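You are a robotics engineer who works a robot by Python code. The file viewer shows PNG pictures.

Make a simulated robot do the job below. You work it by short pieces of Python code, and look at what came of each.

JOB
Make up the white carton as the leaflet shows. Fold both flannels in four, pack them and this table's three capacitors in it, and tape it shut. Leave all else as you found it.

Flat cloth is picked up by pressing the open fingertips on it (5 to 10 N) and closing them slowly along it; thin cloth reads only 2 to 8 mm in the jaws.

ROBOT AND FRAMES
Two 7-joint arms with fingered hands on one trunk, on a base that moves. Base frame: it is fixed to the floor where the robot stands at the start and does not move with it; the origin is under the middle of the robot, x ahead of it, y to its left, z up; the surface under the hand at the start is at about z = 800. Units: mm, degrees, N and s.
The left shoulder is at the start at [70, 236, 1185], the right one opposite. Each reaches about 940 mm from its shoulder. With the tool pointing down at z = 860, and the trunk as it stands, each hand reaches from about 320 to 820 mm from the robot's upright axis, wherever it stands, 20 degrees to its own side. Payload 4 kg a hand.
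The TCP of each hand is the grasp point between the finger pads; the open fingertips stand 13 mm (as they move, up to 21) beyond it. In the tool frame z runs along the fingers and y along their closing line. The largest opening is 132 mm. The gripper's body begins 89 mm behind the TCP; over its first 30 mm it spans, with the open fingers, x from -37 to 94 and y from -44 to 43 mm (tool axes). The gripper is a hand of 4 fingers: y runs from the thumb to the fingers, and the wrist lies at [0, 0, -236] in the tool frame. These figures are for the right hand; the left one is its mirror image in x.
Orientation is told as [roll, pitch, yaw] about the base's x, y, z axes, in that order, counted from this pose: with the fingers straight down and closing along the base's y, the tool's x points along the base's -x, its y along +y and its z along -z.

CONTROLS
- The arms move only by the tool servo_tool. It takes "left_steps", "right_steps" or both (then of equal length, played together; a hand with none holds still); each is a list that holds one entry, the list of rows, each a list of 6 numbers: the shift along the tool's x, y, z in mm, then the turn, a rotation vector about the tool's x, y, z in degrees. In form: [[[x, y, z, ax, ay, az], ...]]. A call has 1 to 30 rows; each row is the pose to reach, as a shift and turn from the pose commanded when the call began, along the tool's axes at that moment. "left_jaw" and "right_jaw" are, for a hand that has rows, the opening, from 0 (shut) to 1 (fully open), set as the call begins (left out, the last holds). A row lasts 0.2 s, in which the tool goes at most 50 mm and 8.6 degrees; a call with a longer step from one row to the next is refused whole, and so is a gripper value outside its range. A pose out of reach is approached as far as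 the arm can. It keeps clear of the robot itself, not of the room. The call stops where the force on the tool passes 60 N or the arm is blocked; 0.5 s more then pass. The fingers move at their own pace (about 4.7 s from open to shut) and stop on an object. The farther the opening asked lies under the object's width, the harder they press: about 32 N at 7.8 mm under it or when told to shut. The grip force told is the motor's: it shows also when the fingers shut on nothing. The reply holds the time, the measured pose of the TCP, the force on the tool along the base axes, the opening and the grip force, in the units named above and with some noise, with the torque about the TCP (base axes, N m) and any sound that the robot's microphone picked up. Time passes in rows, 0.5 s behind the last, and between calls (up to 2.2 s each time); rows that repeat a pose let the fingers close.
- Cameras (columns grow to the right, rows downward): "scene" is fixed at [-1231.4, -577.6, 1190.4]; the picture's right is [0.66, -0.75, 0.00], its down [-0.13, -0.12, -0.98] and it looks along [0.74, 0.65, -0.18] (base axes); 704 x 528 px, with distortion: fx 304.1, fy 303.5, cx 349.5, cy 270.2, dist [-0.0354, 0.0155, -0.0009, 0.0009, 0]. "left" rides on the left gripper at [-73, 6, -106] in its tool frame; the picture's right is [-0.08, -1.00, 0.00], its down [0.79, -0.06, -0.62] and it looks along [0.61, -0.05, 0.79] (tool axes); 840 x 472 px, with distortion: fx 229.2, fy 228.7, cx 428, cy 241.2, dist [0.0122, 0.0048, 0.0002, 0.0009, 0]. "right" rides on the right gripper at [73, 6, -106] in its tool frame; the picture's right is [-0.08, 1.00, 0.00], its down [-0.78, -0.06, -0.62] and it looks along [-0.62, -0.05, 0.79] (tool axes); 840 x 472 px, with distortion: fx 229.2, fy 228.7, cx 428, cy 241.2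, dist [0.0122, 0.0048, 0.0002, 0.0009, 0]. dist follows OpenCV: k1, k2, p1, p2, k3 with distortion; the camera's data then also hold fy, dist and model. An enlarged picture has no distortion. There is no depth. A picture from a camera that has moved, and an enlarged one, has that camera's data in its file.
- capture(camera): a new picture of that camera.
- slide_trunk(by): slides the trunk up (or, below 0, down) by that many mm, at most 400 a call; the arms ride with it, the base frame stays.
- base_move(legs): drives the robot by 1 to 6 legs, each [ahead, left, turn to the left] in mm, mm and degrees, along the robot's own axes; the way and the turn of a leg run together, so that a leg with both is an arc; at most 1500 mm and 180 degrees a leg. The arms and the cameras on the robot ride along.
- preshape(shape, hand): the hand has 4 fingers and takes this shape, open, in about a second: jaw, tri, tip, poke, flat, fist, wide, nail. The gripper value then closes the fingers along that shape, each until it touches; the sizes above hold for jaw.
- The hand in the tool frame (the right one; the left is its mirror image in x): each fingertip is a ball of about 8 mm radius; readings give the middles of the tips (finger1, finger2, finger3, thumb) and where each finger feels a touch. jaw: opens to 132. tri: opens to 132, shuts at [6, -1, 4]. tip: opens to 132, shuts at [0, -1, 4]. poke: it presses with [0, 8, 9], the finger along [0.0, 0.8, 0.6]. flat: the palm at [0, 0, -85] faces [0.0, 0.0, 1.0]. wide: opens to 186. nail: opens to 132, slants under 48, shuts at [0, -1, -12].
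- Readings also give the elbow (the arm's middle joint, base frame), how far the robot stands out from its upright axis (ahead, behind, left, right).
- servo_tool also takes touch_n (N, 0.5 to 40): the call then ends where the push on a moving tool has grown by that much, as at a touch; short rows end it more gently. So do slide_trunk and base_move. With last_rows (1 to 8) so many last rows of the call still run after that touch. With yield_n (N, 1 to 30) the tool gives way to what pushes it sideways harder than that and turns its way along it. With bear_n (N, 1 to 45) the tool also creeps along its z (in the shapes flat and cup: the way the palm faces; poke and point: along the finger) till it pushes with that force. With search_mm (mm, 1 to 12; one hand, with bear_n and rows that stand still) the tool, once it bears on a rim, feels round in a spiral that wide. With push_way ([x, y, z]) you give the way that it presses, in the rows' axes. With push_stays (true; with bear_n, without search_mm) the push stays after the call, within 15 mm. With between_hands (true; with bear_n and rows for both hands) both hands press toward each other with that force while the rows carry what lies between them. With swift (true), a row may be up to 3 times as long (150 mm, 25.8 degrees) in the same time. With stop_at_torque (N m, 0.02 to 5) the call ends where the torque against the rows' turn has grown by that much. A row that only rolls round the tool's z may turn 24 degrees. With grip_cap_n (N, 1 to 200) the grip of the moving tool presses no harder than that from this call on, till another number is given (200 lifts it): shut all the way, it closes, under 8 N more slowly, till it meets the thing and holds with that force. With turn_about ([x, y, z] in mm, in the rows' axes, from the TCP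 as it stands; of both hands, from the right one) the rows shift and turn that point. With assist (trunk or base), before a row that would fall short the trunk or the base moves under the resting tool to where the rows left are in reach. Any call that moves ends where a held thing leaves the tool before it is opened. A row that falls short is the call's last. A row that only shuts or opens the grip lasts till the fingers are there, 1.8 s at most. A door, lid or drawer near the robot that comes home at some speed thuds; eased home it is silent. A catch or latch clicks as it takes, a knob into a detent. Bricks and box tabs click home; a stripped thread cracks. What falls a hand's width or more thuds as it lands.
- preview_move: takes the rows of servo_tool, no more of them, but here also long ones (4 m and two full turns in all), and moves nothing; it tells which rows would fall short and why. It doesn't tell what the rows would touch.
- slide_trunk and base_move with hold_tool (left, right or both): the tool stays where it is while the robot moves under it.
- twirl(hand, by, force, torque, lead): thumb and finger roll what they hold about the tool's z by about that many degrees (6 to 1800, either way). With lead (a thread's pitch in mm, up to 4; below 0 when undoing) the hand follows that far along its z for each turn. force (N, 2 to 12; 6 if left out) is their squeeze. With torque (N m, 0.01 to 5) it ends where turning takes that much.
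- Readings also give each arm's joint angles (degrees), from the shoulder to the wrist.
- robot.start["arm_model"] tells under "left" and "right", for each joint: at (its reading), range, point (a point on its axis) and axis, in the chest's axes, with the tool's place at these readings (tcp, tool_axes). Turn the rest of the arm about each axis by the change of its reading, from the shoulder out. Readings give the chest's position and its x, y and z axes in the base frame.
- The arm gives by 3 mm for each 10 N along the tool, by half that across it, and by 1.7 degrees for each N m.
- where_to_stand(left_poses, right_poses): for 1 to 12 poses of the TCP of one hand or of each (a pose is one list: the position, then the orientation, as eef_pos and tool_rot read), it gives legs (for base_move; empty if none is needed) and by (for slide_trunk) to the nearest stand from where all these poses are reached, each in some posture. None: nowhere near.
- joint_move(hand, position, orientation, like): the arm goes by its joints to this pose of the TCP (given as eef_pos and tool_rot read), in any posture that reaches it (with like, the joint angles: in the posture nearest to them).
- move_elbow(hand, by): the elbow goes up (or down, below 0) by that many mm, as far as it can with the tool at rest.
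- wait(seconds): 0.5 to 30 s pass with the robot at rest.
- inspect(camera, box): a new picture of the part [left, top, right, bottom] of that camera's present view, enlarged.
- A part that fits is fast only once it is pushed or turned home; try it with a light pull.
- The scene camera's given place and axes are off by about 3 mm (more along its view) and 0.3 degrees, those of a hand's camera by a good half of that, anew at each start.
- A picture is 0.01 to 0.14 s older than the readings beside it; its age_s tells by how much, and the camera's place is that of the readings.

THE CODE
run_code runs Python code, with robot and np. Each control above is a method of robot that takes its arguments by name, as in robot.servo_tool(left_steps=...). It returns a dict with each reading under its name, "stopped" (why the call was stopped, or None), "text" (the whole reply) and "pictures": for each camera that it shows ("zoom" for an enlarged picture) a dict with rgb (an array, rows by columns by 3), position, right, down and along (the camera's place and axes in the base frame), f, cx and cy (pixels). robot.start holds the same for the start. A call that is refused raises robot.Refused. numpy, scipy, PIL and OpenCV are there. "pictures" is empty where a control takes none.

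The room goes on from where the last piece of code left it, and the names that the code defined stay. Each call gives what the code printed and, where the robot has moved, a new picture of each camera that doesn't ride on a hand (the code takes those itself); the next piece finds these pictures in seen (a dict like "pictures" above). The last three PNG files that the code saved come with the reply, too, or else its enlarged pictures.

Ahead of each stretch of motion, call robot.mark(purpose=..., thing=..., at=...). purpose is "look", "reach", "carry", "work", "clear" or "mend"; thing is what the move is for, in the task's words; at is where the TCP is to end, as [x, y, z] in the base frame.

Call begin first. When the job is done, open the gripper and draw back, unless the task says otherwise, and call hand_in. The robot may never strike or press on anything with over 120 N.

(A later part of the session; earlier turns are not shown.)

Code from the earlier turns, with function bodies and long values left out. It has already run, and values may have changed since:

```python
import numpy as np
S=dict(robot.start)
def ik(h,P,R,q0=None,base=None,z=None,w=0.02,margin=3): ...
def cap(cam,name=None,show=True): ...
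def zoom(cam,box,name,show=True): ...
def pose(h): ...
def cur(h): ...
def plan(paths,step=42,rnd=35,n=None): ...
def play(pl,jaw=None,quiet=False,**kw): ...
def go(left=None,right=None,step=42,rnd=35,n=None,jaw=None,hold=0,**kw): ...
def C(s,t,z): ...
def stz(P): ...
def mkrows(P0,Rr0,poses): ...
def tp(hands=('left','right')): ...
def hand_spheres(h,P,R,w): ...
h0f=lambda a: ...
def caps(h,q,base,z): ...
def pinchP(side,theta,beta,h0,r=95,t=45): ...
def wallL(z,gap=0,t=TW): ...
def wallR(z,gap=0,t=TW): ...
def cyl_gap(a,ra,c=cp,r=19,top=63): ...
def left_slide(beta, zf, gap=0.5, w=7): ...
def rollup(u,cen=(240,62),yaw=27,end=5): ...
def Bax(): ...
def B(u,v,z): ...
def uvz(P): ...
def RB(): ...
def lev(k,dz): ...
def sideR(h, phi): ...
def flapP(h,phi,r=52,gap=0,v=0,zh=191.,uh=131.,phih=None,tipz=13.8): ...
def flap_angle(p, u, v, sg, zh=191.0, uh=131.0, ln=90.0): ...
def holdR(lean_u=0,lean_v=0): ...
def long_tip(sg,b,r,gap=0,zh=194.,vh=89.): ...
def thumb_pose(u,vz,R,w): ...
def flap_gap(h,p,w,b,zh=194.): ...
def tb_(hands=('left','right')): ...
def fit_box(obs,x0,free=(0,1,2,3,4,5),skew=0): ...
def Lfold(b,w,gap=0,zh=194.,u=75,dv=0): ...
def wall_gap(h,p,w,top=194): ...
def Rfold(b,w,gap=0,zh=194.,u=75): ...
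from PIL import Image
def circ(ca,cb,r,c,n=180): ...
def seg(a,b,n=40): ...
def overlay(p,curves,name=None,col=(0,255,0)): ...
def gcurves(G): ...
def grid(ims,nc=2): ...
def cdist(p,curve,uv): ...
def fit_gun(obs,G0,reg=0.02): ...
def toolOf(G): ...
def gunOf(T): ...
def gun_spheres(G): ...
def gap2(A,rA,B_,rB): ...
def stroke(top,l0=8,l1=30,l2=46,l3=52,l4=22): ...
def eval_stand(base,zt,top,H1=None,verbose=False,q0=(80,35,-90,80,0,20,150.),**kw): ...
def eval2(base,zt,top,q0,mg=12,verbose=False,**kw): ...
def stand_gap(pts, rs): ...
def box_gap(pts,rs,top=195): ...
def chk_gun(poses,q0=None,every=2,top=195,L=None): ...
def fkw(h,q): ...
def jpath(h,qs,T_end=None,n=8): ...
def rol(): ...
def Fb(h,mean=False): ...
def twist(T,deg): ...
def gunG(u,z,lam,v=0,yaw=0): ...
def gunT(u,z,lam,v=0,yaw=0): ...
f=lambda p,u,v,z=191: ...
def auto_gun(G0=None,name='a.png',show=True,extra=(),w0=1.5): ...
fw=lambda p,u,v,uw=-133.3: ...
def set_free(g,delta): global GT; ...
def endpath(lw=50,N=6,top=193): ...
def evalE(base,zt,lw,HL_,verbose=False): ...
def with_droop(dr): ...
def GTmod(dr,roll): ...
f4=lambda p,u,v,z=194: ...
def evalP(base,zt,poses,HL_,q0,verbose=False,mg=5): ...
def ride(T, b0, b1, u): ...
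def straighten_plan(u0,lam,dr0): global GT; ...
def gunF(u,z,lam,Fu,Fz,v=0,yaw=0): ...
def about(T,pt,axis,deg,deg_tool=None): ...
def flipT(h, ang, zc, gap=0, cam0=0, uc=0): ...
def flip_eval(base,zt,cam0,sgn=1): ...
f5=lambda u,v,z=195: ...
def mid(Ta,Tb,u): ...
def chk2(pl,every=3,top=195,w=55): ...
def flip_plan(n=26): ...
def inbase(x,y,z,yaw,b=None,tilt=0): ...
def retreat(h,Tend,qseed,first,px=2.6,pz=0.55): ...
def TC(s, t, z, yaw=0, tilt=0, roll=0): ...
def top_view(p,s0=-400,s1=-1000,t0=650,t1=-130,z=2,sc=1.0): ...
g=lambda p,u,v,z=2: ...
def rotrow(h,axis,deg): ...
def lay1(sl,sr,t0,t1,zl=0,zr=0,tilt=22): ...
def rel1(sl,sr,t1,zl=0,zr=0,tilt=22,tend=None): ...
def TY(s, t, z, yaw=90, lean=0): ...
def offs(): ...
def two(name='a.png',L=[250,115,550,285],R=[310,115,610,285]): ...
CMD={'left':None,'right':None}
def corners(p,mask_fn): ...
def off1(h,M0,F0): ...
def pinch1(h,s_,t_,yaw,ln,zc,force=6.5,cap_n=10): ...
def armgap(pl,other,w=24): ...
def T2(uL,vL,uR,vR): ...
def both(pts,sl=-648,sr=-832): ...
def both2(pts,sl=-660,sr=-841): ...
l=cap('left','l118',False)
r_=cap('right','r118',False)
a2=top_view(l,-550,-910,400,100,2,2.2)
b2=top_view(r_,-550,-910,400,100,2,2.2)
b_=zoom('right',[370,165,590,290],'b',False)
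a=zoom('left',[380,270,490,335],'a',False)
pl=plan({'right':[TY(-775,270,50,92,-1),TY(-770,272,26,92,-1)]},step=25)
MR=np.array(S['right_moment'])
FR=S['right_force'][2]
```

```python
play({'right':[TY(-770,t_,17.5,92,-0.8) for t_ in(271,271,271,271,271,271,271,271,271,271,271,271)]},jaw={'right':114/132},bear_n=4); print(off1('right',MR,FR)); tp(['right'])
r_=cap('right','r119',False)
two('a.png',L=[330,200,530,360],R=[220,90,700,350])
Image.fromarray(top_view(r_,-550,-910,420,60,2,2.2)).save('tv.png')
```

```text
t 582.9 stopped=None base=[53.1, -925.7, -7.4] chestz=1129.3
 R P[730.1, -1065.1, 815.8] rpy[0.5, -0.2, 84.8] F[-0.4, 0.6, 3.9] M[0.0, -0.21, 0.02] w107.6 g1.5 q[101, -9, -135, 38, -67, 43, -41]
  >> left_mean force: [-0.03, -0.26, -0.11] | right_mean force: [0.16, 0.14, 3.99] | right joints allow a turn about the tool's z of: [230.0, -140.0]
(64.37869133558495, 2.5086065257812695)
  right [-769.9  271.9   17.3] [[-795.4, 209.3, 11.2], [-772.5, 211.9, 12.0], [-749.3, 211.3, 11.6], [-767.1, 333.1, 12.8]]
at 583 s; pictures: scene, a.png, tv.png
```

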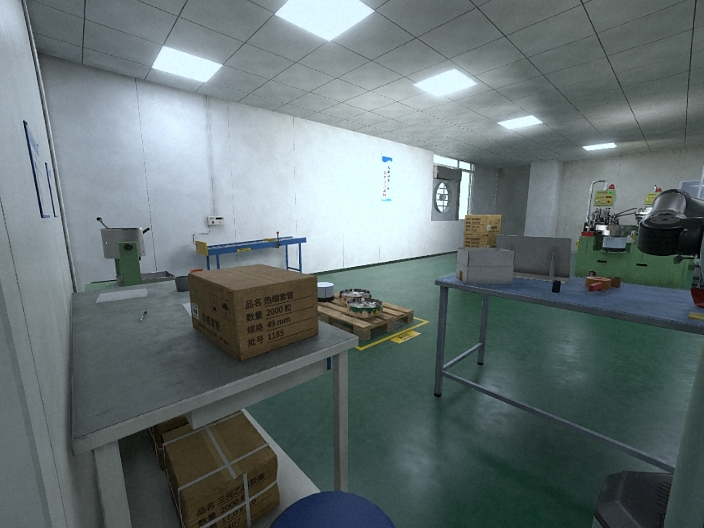

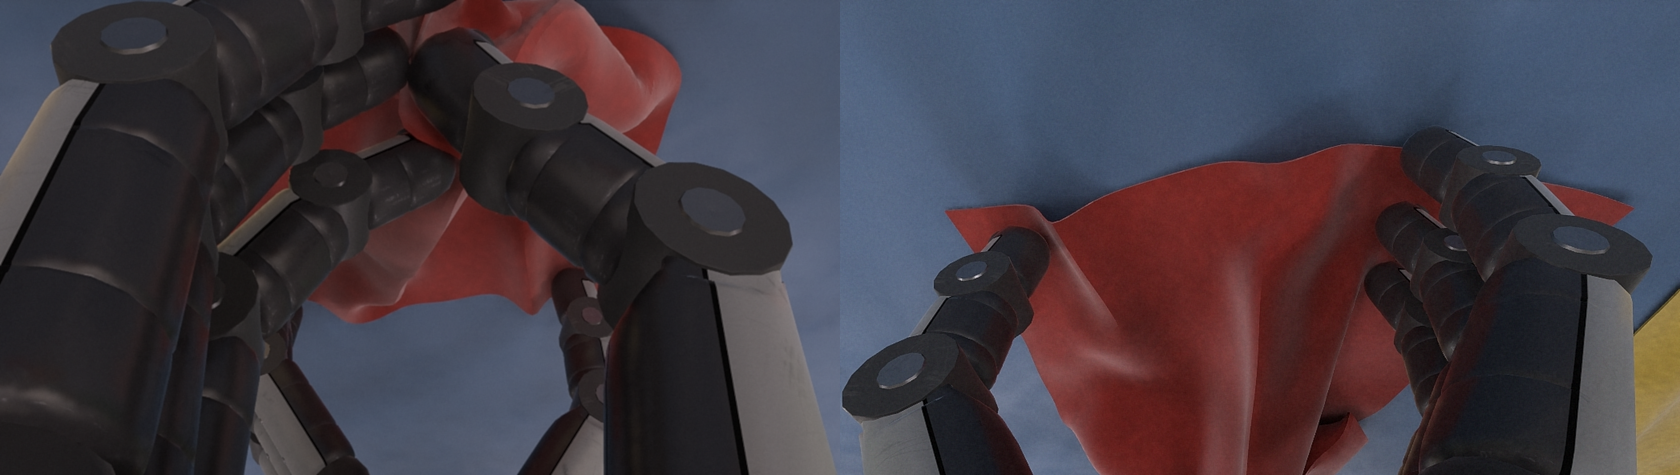

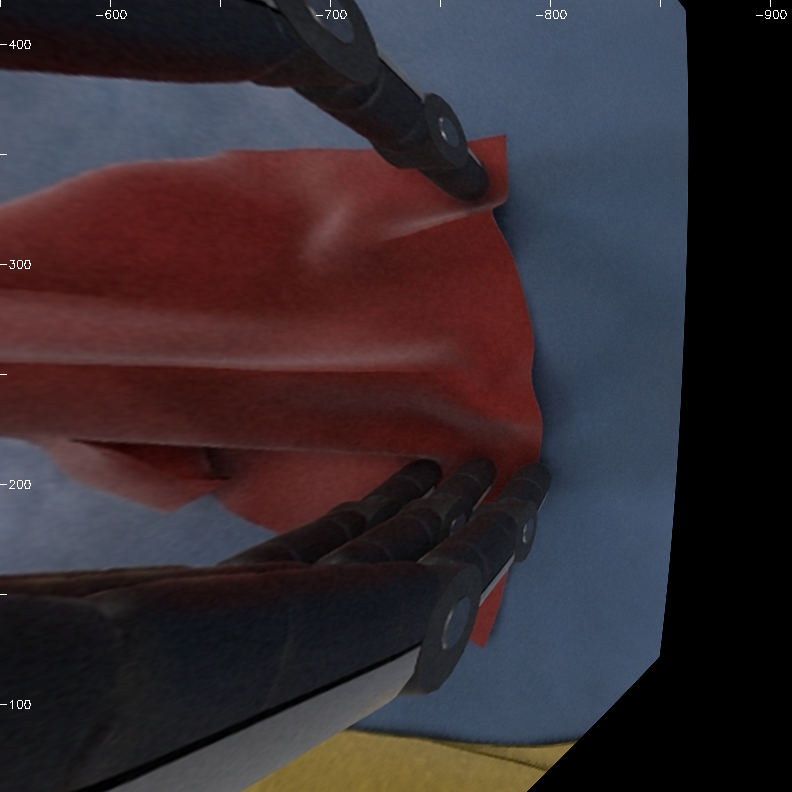

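```python
robot.mark(purpose='mend',thing='red flannel',at=C(-764,246,17).round().tolist())
play({'right':[TY(-770,270,27,92,-1),TY(-770,267,42,92,-1)]},jaw={'right':119/132},quiet=True)
pl=plan({'right':[TY(-767,255,50,90,-1),TY(-764,246,44,90,-1),TY(-764,246,27,90,-1)]},n=13,rnd=10)
play(pl,jaw={'right':29/132},quiet=True); print(S['right_width'])
MR=np.array(S['right_moment']); FR=S['right_force'][2]
play({'right':[TY(-764,246,z_,90,-1) for z_ in(20.5,18,17.5,17.5)]},bear_n=6); print(off1('right',MR,FR)); tp(['right'])
r_=cap('right','r120',False)
two('a.png',L=[330,200,530,360],R=[220,90,700,350])
Image.fromarray(top_view(r_,-550,-910,420,60,2,2.2)).save('tv.png')
```

```text
30.0
t 587.9 stopped=None base=[53.1, -925.7, -7.4] chestz=1129.5
 R P[703.8, -1055.6, 816.4] rpy[1.3, 0.0, 82.7] F[-0.3, -0.7, 9.0] M[-0.09, -0.22, -0.02] w28.4 g0.1 q[103, -4, -127, 49, -69, 35, -35]
  >> right joints allow a turn about the tool's z of: [220.0, -150.0]
(26.768489219799058, 5.632212969538402)
  right [-763.8  244.7   17.9] [[-787.2, 222.8, 13.5], [-763.9, 222.8, 13.4], [-740.4, 222.5, 12.9], [-764.0, 267.5, 15.0]]
at 588 s; pictures: scene, a.png, tv.png
```

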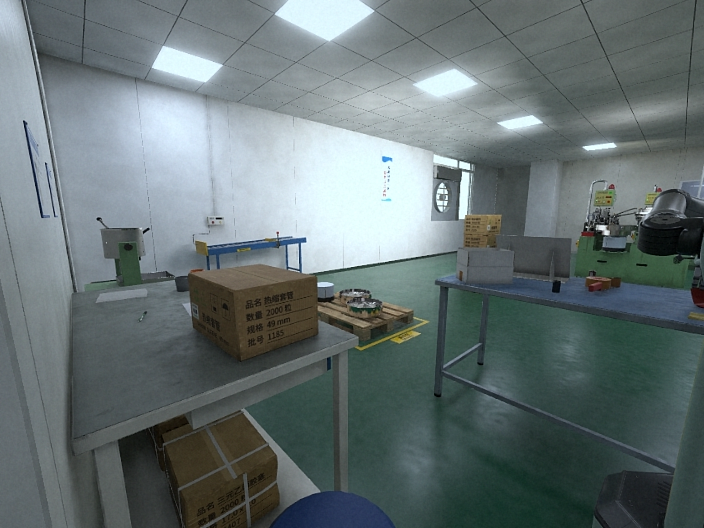

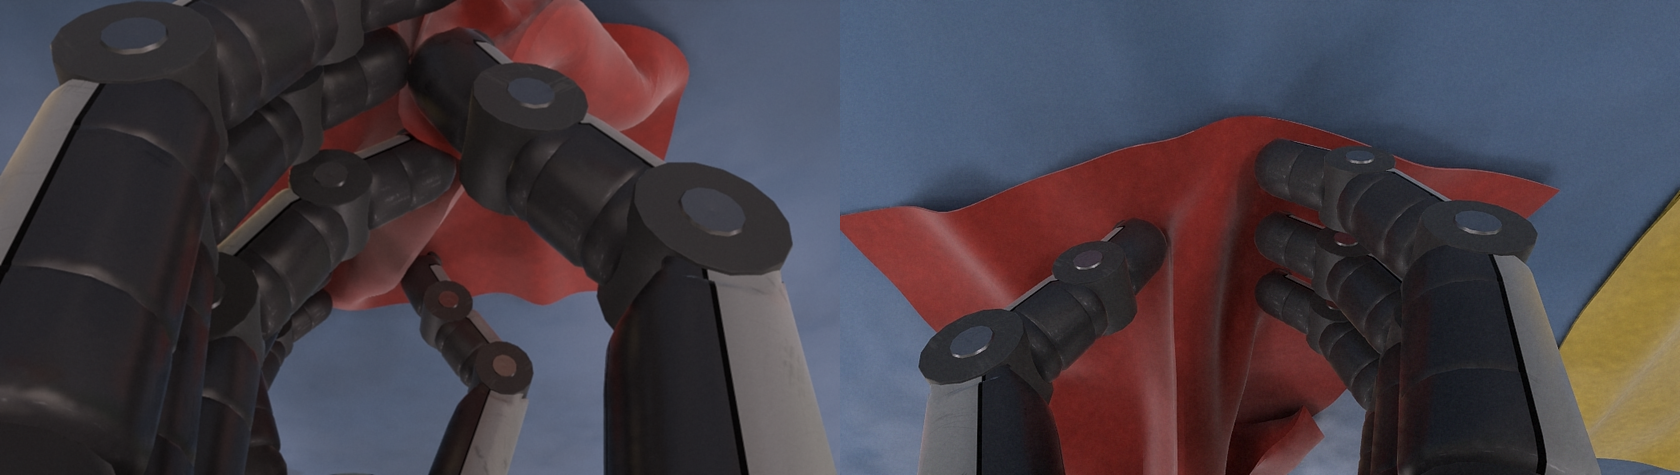

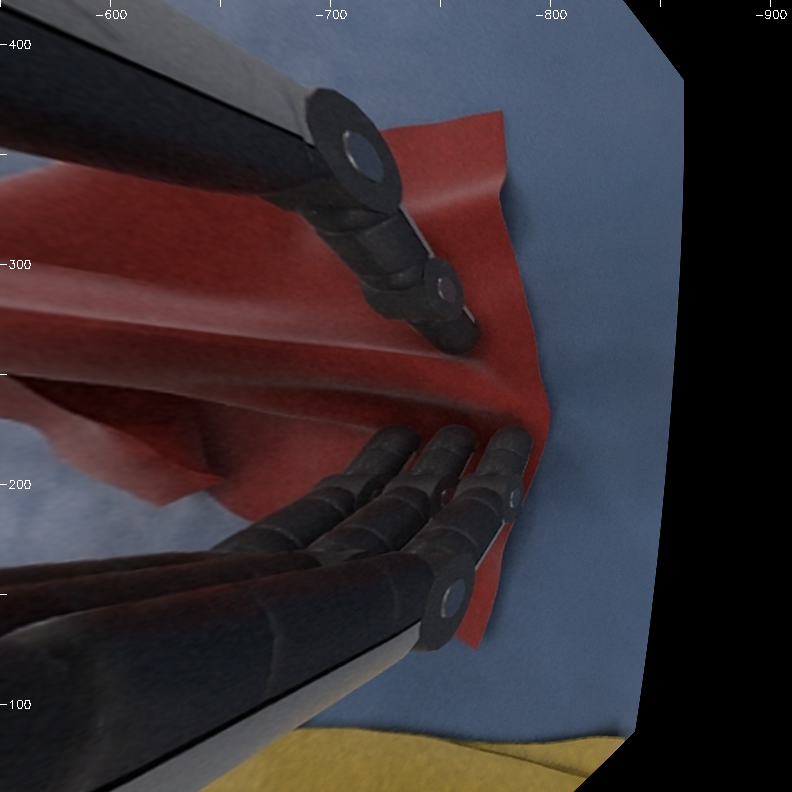

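```python
sr,tr,zr=stz(pose('right')[0])
r=play({'right':[TY(sr,tr+0.5,zr-0.5,90,0.2)]*9},jaw={'right':0},bear_n=6,grip_cap_n=13); tp(['right'])
two('a.png',L=[360,240,500,340],R=[340,140,560,290])
```

```text
t 590.3 stopped=None base=[53.1, -925.7, -7.4] chestz=1129.4
 R P[703.2, -1055.5, 815.9] rpy[0.0, 0.1, 83.1] F[0.1, 0.3, 4.6] M[0.04, 0.01, 0.01] w0.0 g12.6 q[103, -2, -126, 52, -68, 32, -34]
  >> left_mean force: [-0.07, -0.73, -0.2] | right_mean force: [-0.1, 0.31, 6.23] | right joints allow a turn about the tool's z of: [220.0, -150.0]
  right [-763.8  244.    17.4] [[-786.5, 242.3, 13.1], [-763.9, 238.3, 12.2], [-740.8, 242.5, 14.1], [-764.0, 254.4, 14.0]]
at 591 s; pictures: scene, a.png
```

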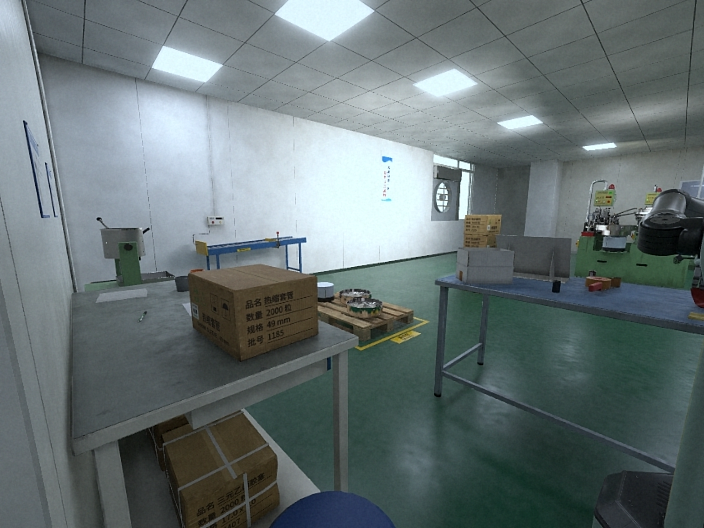

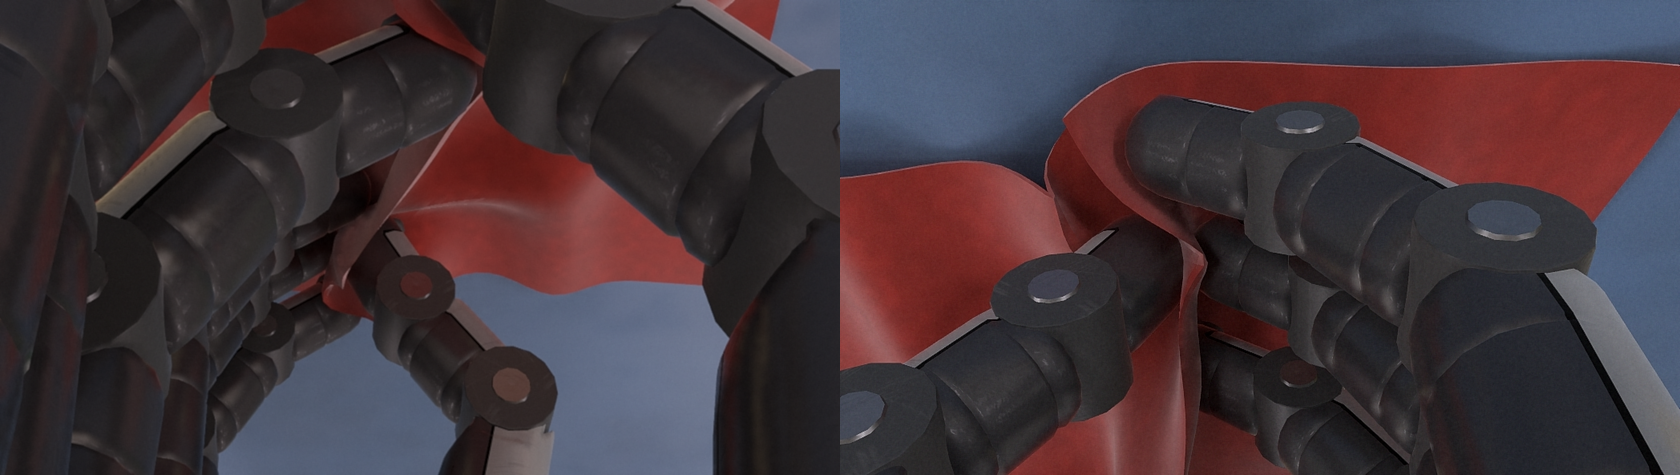

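```python
robot.mark(purpose='work',thing='red flannel',at=C(-780,248,105).round().tolist())
CMD['left']=None; CMD['right']=None
pl=plan({'left':[TY(-613,249,105,90,0)],'right':[TY(-770,245,50,90,0),TY(-781,248,107,90,0)]},step=22)
print([round(float(np.linalg.norm(a_[0]-b__[0]))) for a_,b__ in zip(pl['left'],pl['right'])])
for h in pl: pl[h]+= [pl[h][-1]]*2
play(pl)
two('a.png',L=[280,60,560,360],R=[300,60,580,360])
```

```text
[167, 165, 164, 164, 167, 168]
t 592.4 stopped=None base=[53.1, -925.7, -7.4] chestz=1129.5
 L P[727.7, -907.5, 903.5] rpy[0.1, 0.3, 82.5] F[-0.6, -2.6, 0.3] M[0.02, -0.03, -0.02] w0.0 g10.4 q[114, 4, -128, 58, -71, 39, -38]
 R P[705.3, -1072.5, 903.6] rpy[0.2, 0.1, 82.6] F[0.5, 2.3, -0.6] M[-0.06, 0.03, 0.0] w0.0 g12.6 q[112, -2, -126, 52, -75, 39, -38]
  >> left_mean force: [-0.55, -2.49, 0.19] | right_mean force: [0.35, 2.1, -0.35] | left joints allow a turn about the tool's z of: [150.0, -220.0] | right joints allow a turn about the tool's z of: [210.0, -150.0]
at 593 s; pictures: scene, a.png
```

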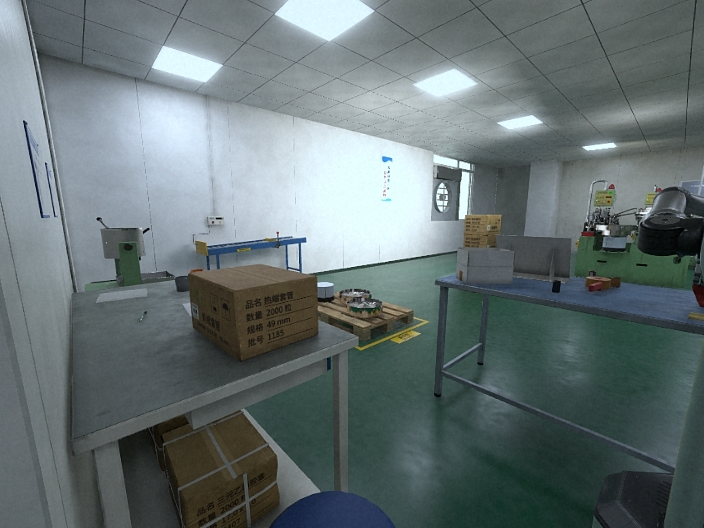

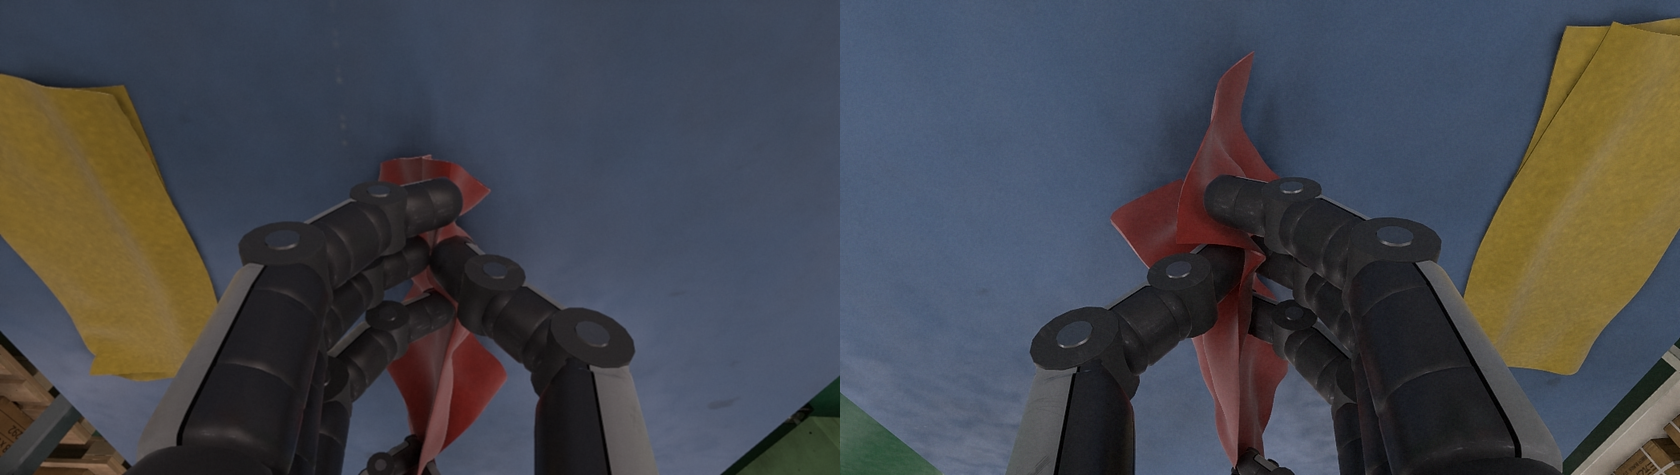

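```python
pl=plan({'left':[TY(-616,249,115,90,0),TY(-616,250,142,90,0)],'right':[TY(-778,249,117,90,0),TY(-778,250,144,90,0)]},n=4)
for h in pl: pl[h]+= [pl[h][-1]]*1
play(pl)
a=zoom('left',[340,100,500,230],'a',False); b_=zoom('right',[350,70,510,230],'b',False)
c=zoom('left',[350,220,490,380],'c',False); d=zoom('right',[370,220,510,380],'d',False)
Image.fromarray(np.vstack([grid([a['rgb'],b_['rgb']]),grid([c['rgb'],d['rgb']])])).save('a.png')
```

```text
t 594.9 stopped=None base=[53.1, -925.7, -7.4] chestz=1129.9
 L P[727.9, -909.3, 940.8] rpy[0.0, 0.2, 82.5] F[-0.1, -0.8, -0.1] M[0.04, -0.01, 0.01] w0.0 g9.9 q[122, 1, -141, 62, -59, 51, -29]
 R P[707.6, -1070.8, 940.4] rpy[0.2, 0.0, 82.5] F[-0.1, 0.6, -0.1] M[-0.04, -0.02, 0.0] w0.0 g12.9 q[116, -4, -131, 50, -74, 47, -39]
  >> left joints allow a turn about the tool's z of: [150.0, 0.0] | right joints allow a turn about the tool's z of: [220.0, -150.0]
at 596 s; pictures: scene, a.png
```

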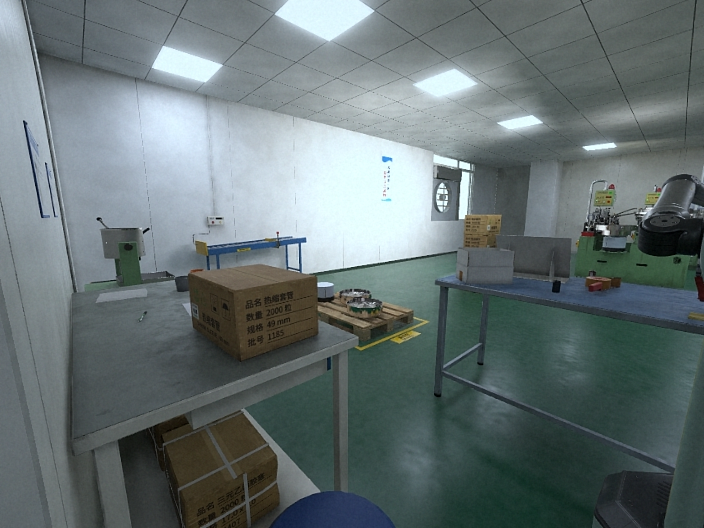

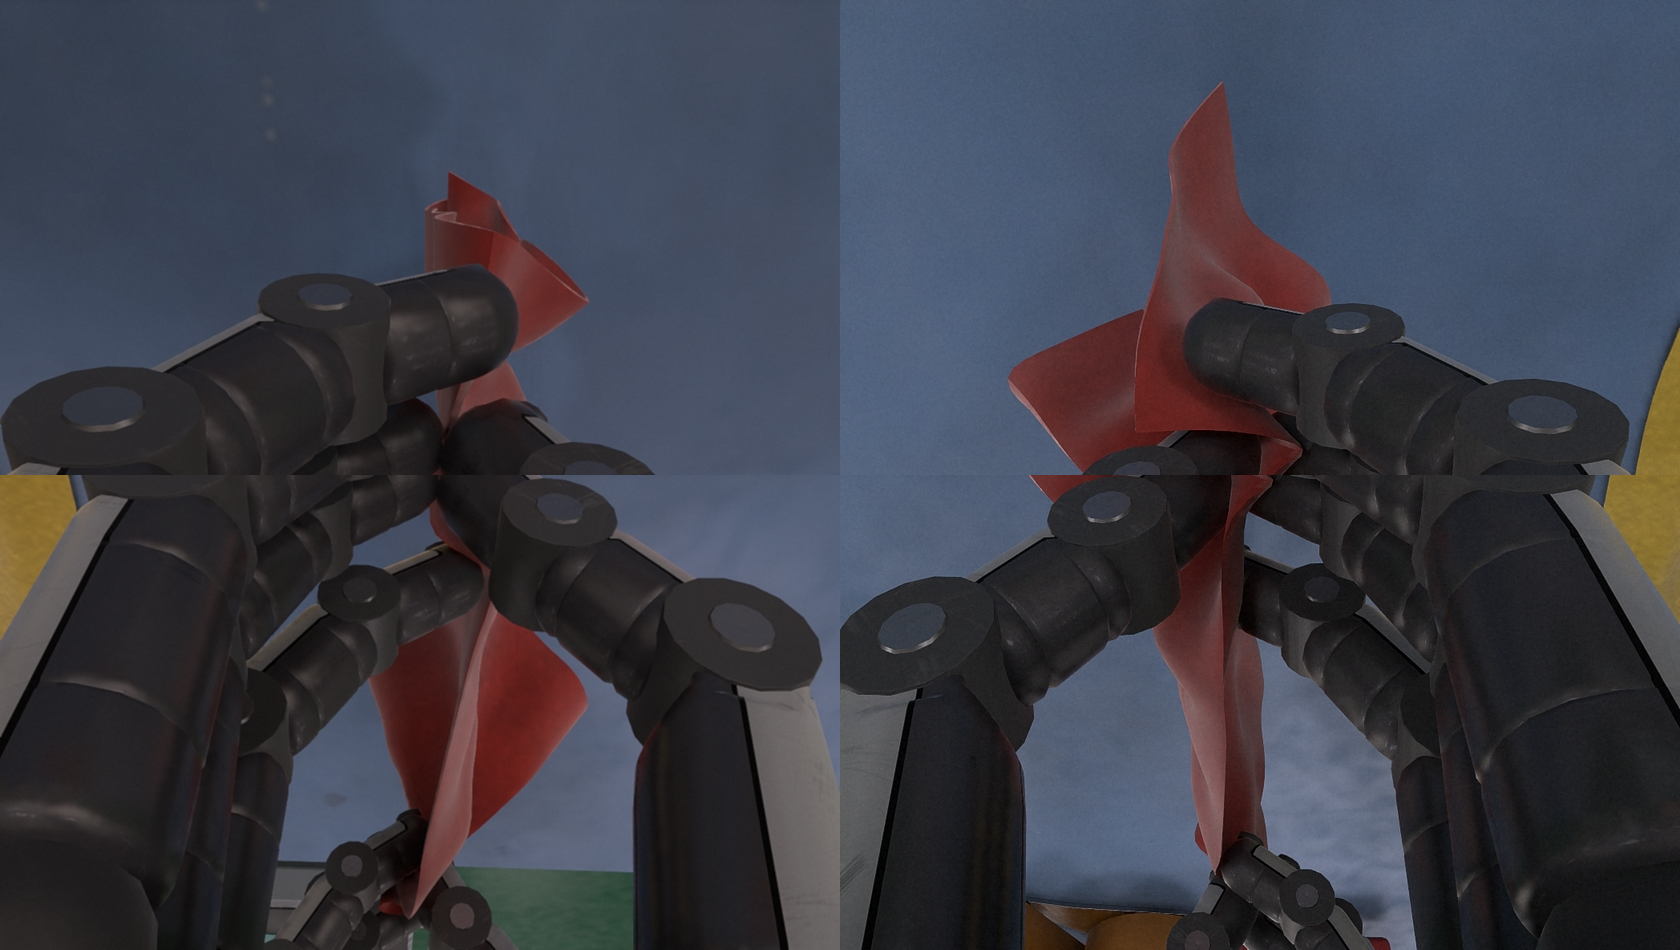

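```python
robot.mark(purpose='work',thing='red flannel',at=C(-616,126,22).round().tolist())
pl=plan({'left':[TY(-616.5,232,114,90,10),TY(-616.5,180,62,90,20),TY(-616.5,128,22,90,30)],'right':[TY(-777.5,232,116,90,10),TY(-777.5,180,64,90,20),TY(-777.5,128,24,90,30)]},step=24)
r=robot.preview_move(left_steps=[mkrows(*cur('left'),pl['left'])],right_steps=[mkrows(*cur('right'),pl['right'])]); print(r['text'].split('\n')[0])
if r['text'].startswith('every'):
    play(pl)
    l=cap('left','l121',False); r_=cap('right','r121',False)
    two('a.png',L=[300,100,640,360],R=[220,100,560,360])
    a2=top_view(l,-520,-880,330,30,2,2.2); b2=top_view(r_,-520,-880,330,30,2,2.2)
    Image.fromarray(grid([a2,b2])).save('tv.png')
```

```text
every row is in reach
t 599.0 stopped=None base=[53.1, -925.7, -7.4] chestz=1129.6
 L P[606.1, -894.4, 820.7] rpy[-29.5, 0.4, 82.7] F[0.1, -0.4, -0.1] M[0.02, 0.01, 0.04] w0.0 g10.1 q[116, 21, -126, 121, -58, -22, 5]
 R P[587.0, -1054.0, 819.6] rpy[-29.8, 0.0, 82.7] F[-0.1, -0.2, 0.9] M[0.07, 0.06, 0.02] w0.0 g13.0 q[112, 15, -120, 116, -63, -21, 8]
  >> left joints allow a turn about the tool's z of: [180.0, -170.0] | right joints allow a turn about the tool's z of: [170.0, -190.0]
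at 599 s; pictures: scene, a.png, tv.png
```

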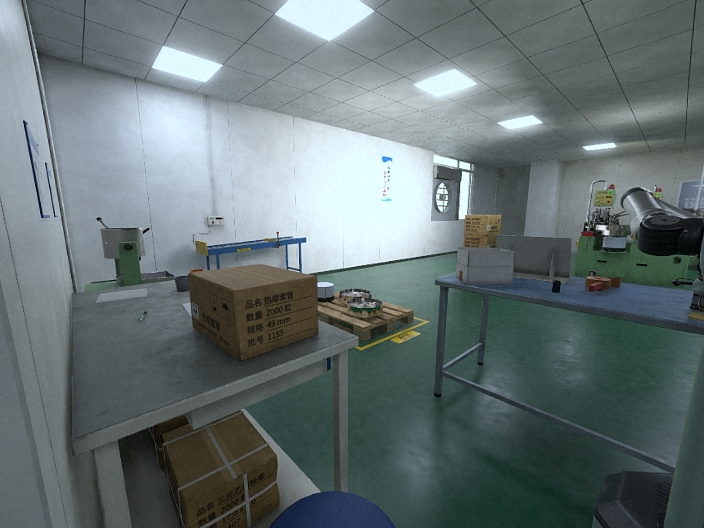

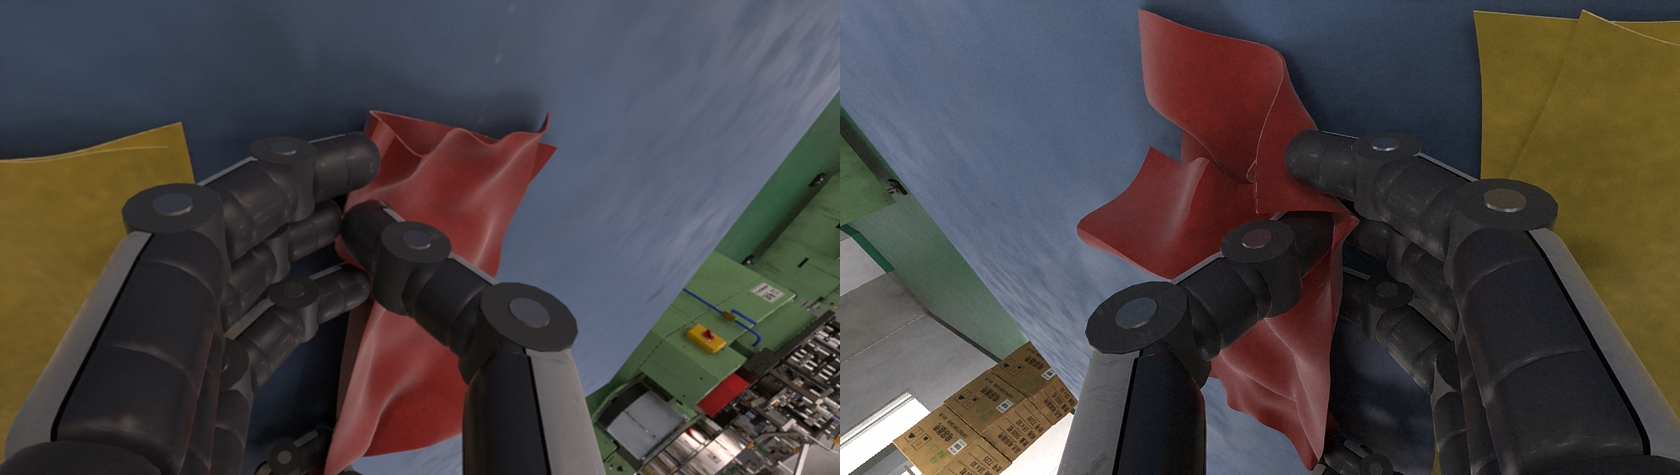

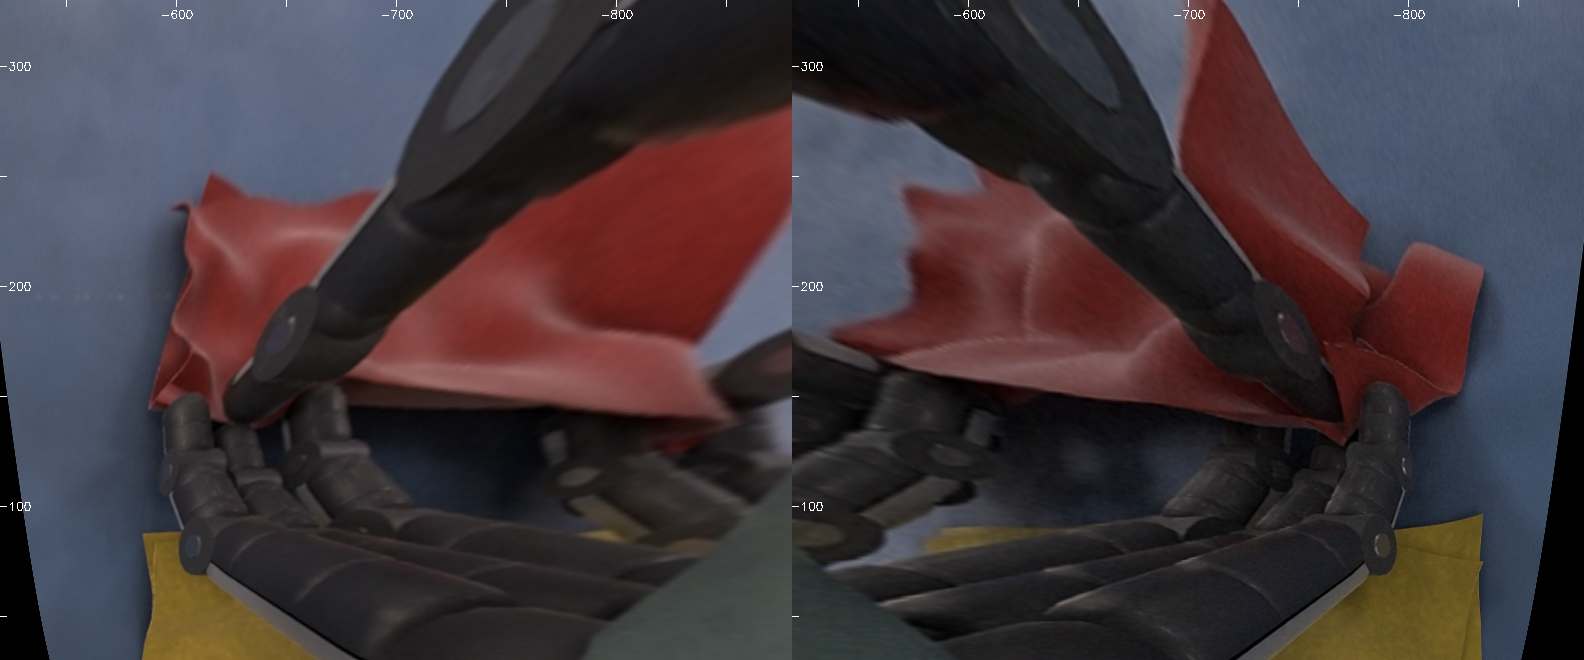

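```python
robot.mark(purpose='clear',thing='red flannel',at=C(-610,110,120).round().tolist())
seq=[(127,22,29),(124,22,27),(119,22,23),(112,22,18),(104,22,13),(97,23,8),(92,28,4)]
play({'left':[TY(-616,t_,z_,90,ln) for t_,z_,ln in seq],'right':[TY(-778,t_,z_+2,90,ln) for t_,z_,ln in seq]},jaw={'left':26/132,'right':26/132},quiet=True)
go(left=[TY(-612,92,60,90,0),TY(-610,150,125,90,0)],right=[TY(-785,92,60,90,0),TY(-800,150,125,90,0)],step=32,jaw={'left':44/132,'right':44/132})
l=cap('left','l122',False); r_=cap('right','r122',False)
two('a.png',L=[320,100,600,360],R=[280,100,560,360])
a2=top_view(l,-520,-880,330,30,2,2.2); b2=top_view(r_,-520,-880,330,30,2,2.2)
Image.fromarray(grid([a2,b2])).save('tv.png')
```

```text
t 603.0 stopped=None base=[53.1, -925.7, -7.4] chestz=1128.7
 L P[629.4, -890.4, 923.7] rpy[0.3, 0.2, 82.7] F[0.0, -0.1, -0.3] M[0.01, -0.02, 0.02] w42.8 g0.0 q[123, 18, -122, 91, -69, 31, -19]
 R P[606.4, -1079.5, 921.4] rpy[0.1, -0.2, 82.4] F[-0.2, 0.0, 0.2] M[0.0, -0.03, 0.0] w43.6 g0.0 q[119, 15, -116, 88, -73, 29, -20]
  >> left joints allow a turn about the tool's z of: [160.0, -190.0] | right joints allow a turn about the tool's z of: [190.0, -170.0]
at 603 s; pictures: scene, a.png, tv.png
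```

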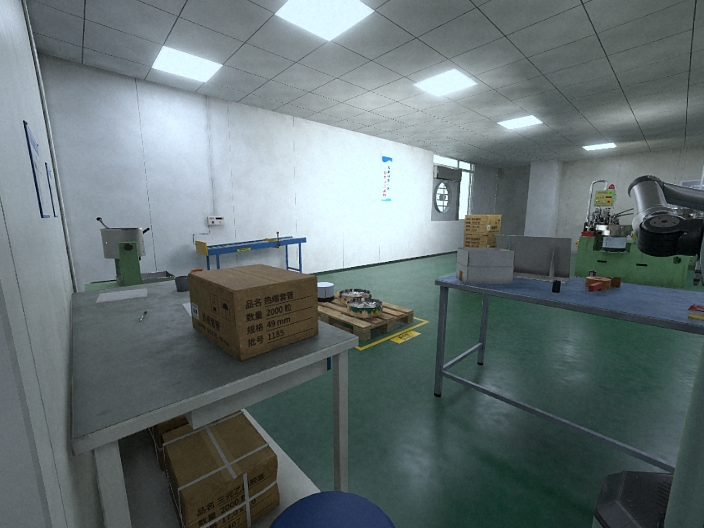

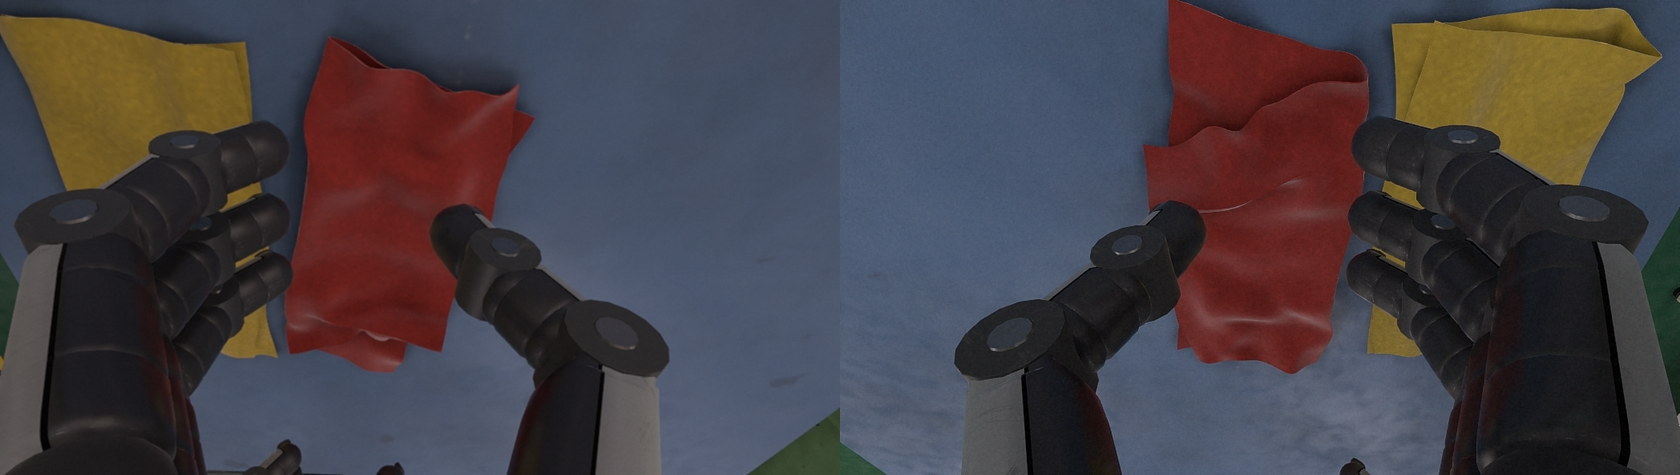

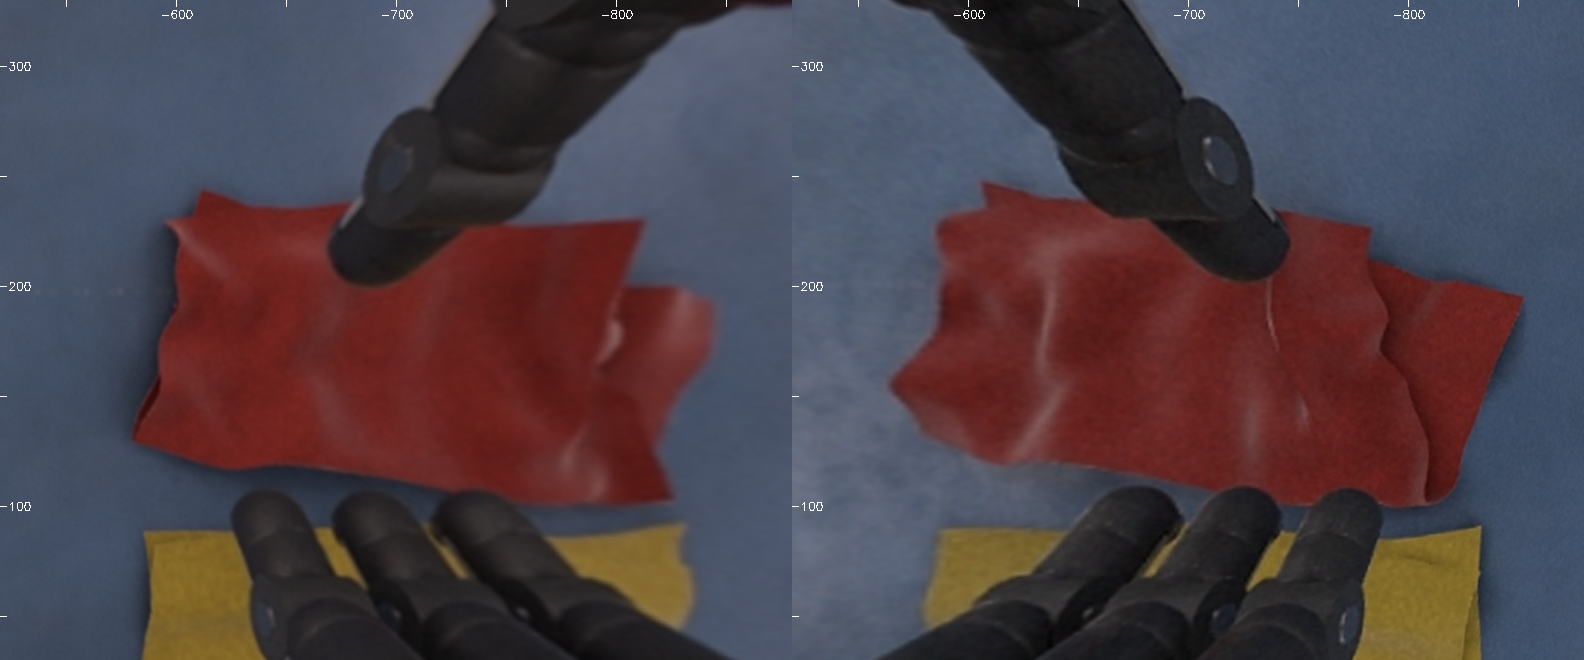

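```python
b_=zoom('right',[385,90,495,270],'b',False); a=zoom('left',[390,250,510,320],'a',False)
c=zoom('right',[385,170,475,240],'c',False); d=zoom('left',[410,110,520,200],'d',False)
Image.fromarray(np.vstack([grid([b_['rgb'],a['rgb']]),grid([c['rgb'],d['rgb']])])).save('a.png')
```

```text
at 603 s; pictures: a.png
```

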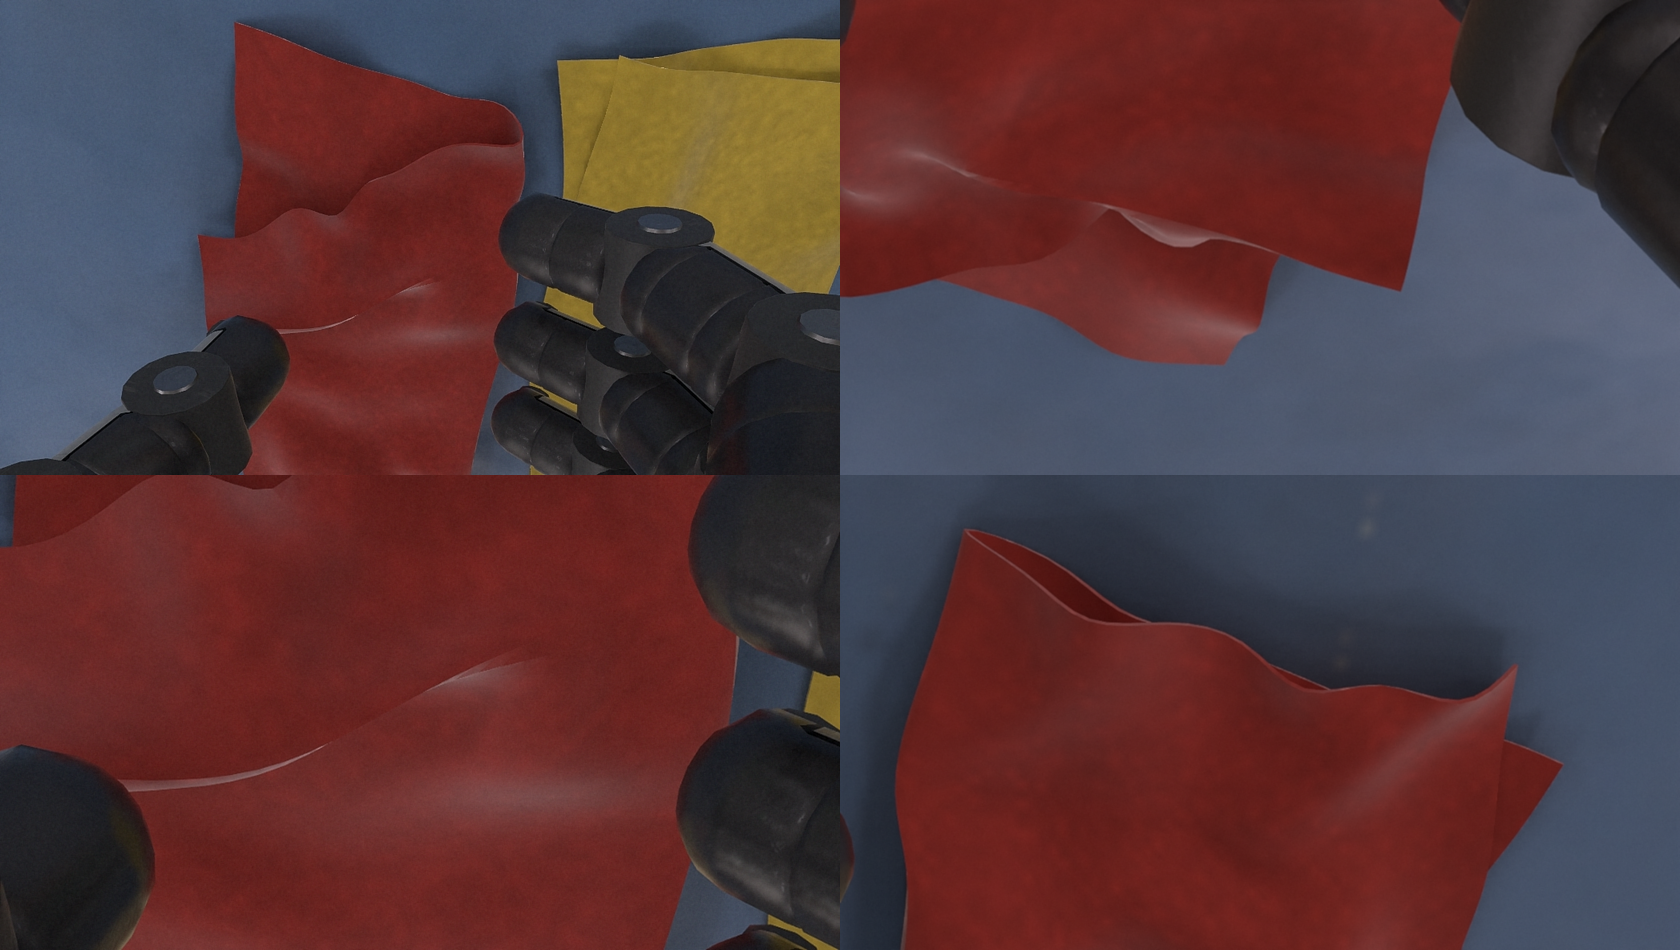

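```python
def fing(sf,tf,z,yaw,ln,w):
    # pose with the middle finger's nail at (sf,tf)
    P,R=TY(0,0,z,yaw,ln); off=R@np.array([0,w/2+12.5,13.8]); d=stz(P+off)-stz(P)
    return TY(sf-d[0],tf-d[1],z,yaw,ln)
for sl_ in(-640,-625):
    plL=plan({'left':[TY(sl_,172,40,90,-0.6),TY(sl_,172,16,90,-0.6)]},n=5)
    qL=np.array(S['left_joint angles'],float)
    for T in plL['left']: qL,_,_=ik('left',*T,q0=qL)
    b0=S['robot x, y, heading']; z0=S['chest position'][2]
    aL,raL=caps('left',qL,b0,z0); hs,hr=hand_spheres('left',*plL['left'][-1],44); O=np.vstack([aL[3:],hs]); rO=np.r_[raL[3:],hr]
    plR=plan({'right':[fing(-786,160,60,14,6,44),fing(-786,160,19,14,6,44),fing(-815,140,19,-22,6,44)]},n=12)
    q=np.array(S['right_joint angles'],float); out=[]
    for T in plR['right']:
        q,e,er=ik('right',*T,q0=q); a_,ra=caps('right',q,b0,z0); hs,hr=hand_spheres('right',*T,44); out.append(round(gap2(np.vstack([a_[3:],hs]),np.r_[ra[3:],hr],O,rO)))
    print(sl_,out,q.round(),e,er)
print(stz(fing(-786,160,19,14,6,44)[0]))
```

```text
-640 [51, 52, 56, 59, 52, 49, 50, 56, 64, 74, 82, 86] [ 103.   20. -110.   89.  -81.   12.   89.] 0.0004516416376615839 0.0002665572763011073
-625 [66, 67, 71, 73, 66, 63, 65, 71, 79, 89, 97, 101] [ 103.   20. -110.   89.  -81.   12.   89.] 0.0004516416376615839 0.0002665572763011073
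[-817.9  168.    19. ]
at 603 s; pictures: none, as the robot has not moved
```

```python
robot.mark(purpose='mend',thing='red flannel',at=np.round(fing(-786,160,62,14,6,44)[0]).tolist())
go(left=[TY(-645,170,60,88,-0.6),TY(-648,172,23,86,-0.6)],right=[fing(-788,160,64,14,6,44)],step=40,quiet=True)
play({'left':[TY(-648,172,z_,86,-0.6) for z_ in(18,16,16)]},bear_n=6,push_stays=True); tp()
r_=cap('right','r123',False)
two('a.png',L=[340,230,520,340],R=[250,130,560,340])
Image.fromarray(top_view(r_,-620,-880,280,60,2,3.2)).save('tv.png')
```

```text
t 606.8 stopped=None base=[53.1, -925.7, -7.4] chestz=1129.4
 L P[646.9, -932.0, 813.3] rpy[0.4, 0.4, 78.7] F[-0.6, 0.0, 8.8] M[0.14, -0.03, 0.03] w43.2 g0.0 q[111, 10, -126, 82, -60, 25, -21]
  >> left joints allow a turn about the tool's z of: [160.0, -200.0]
  left [-648.4  172.6   14.8] [[-623.5, 143.7, 9.5], [-646.5, 142.7, 10.7], [-669.4, 141.0, 10.4], [-651.2, 203.1, 10.3]]
  right [-819.6  167.7   62.9] [[-796.4, 138.0, 55.4], [-790.6, 160.8, 55.5], [-785.9, 182.7, 55.2], [-850.2, 175.6, 62.2]]
at 607 s; pictures: scene, a.png, tv.png
```

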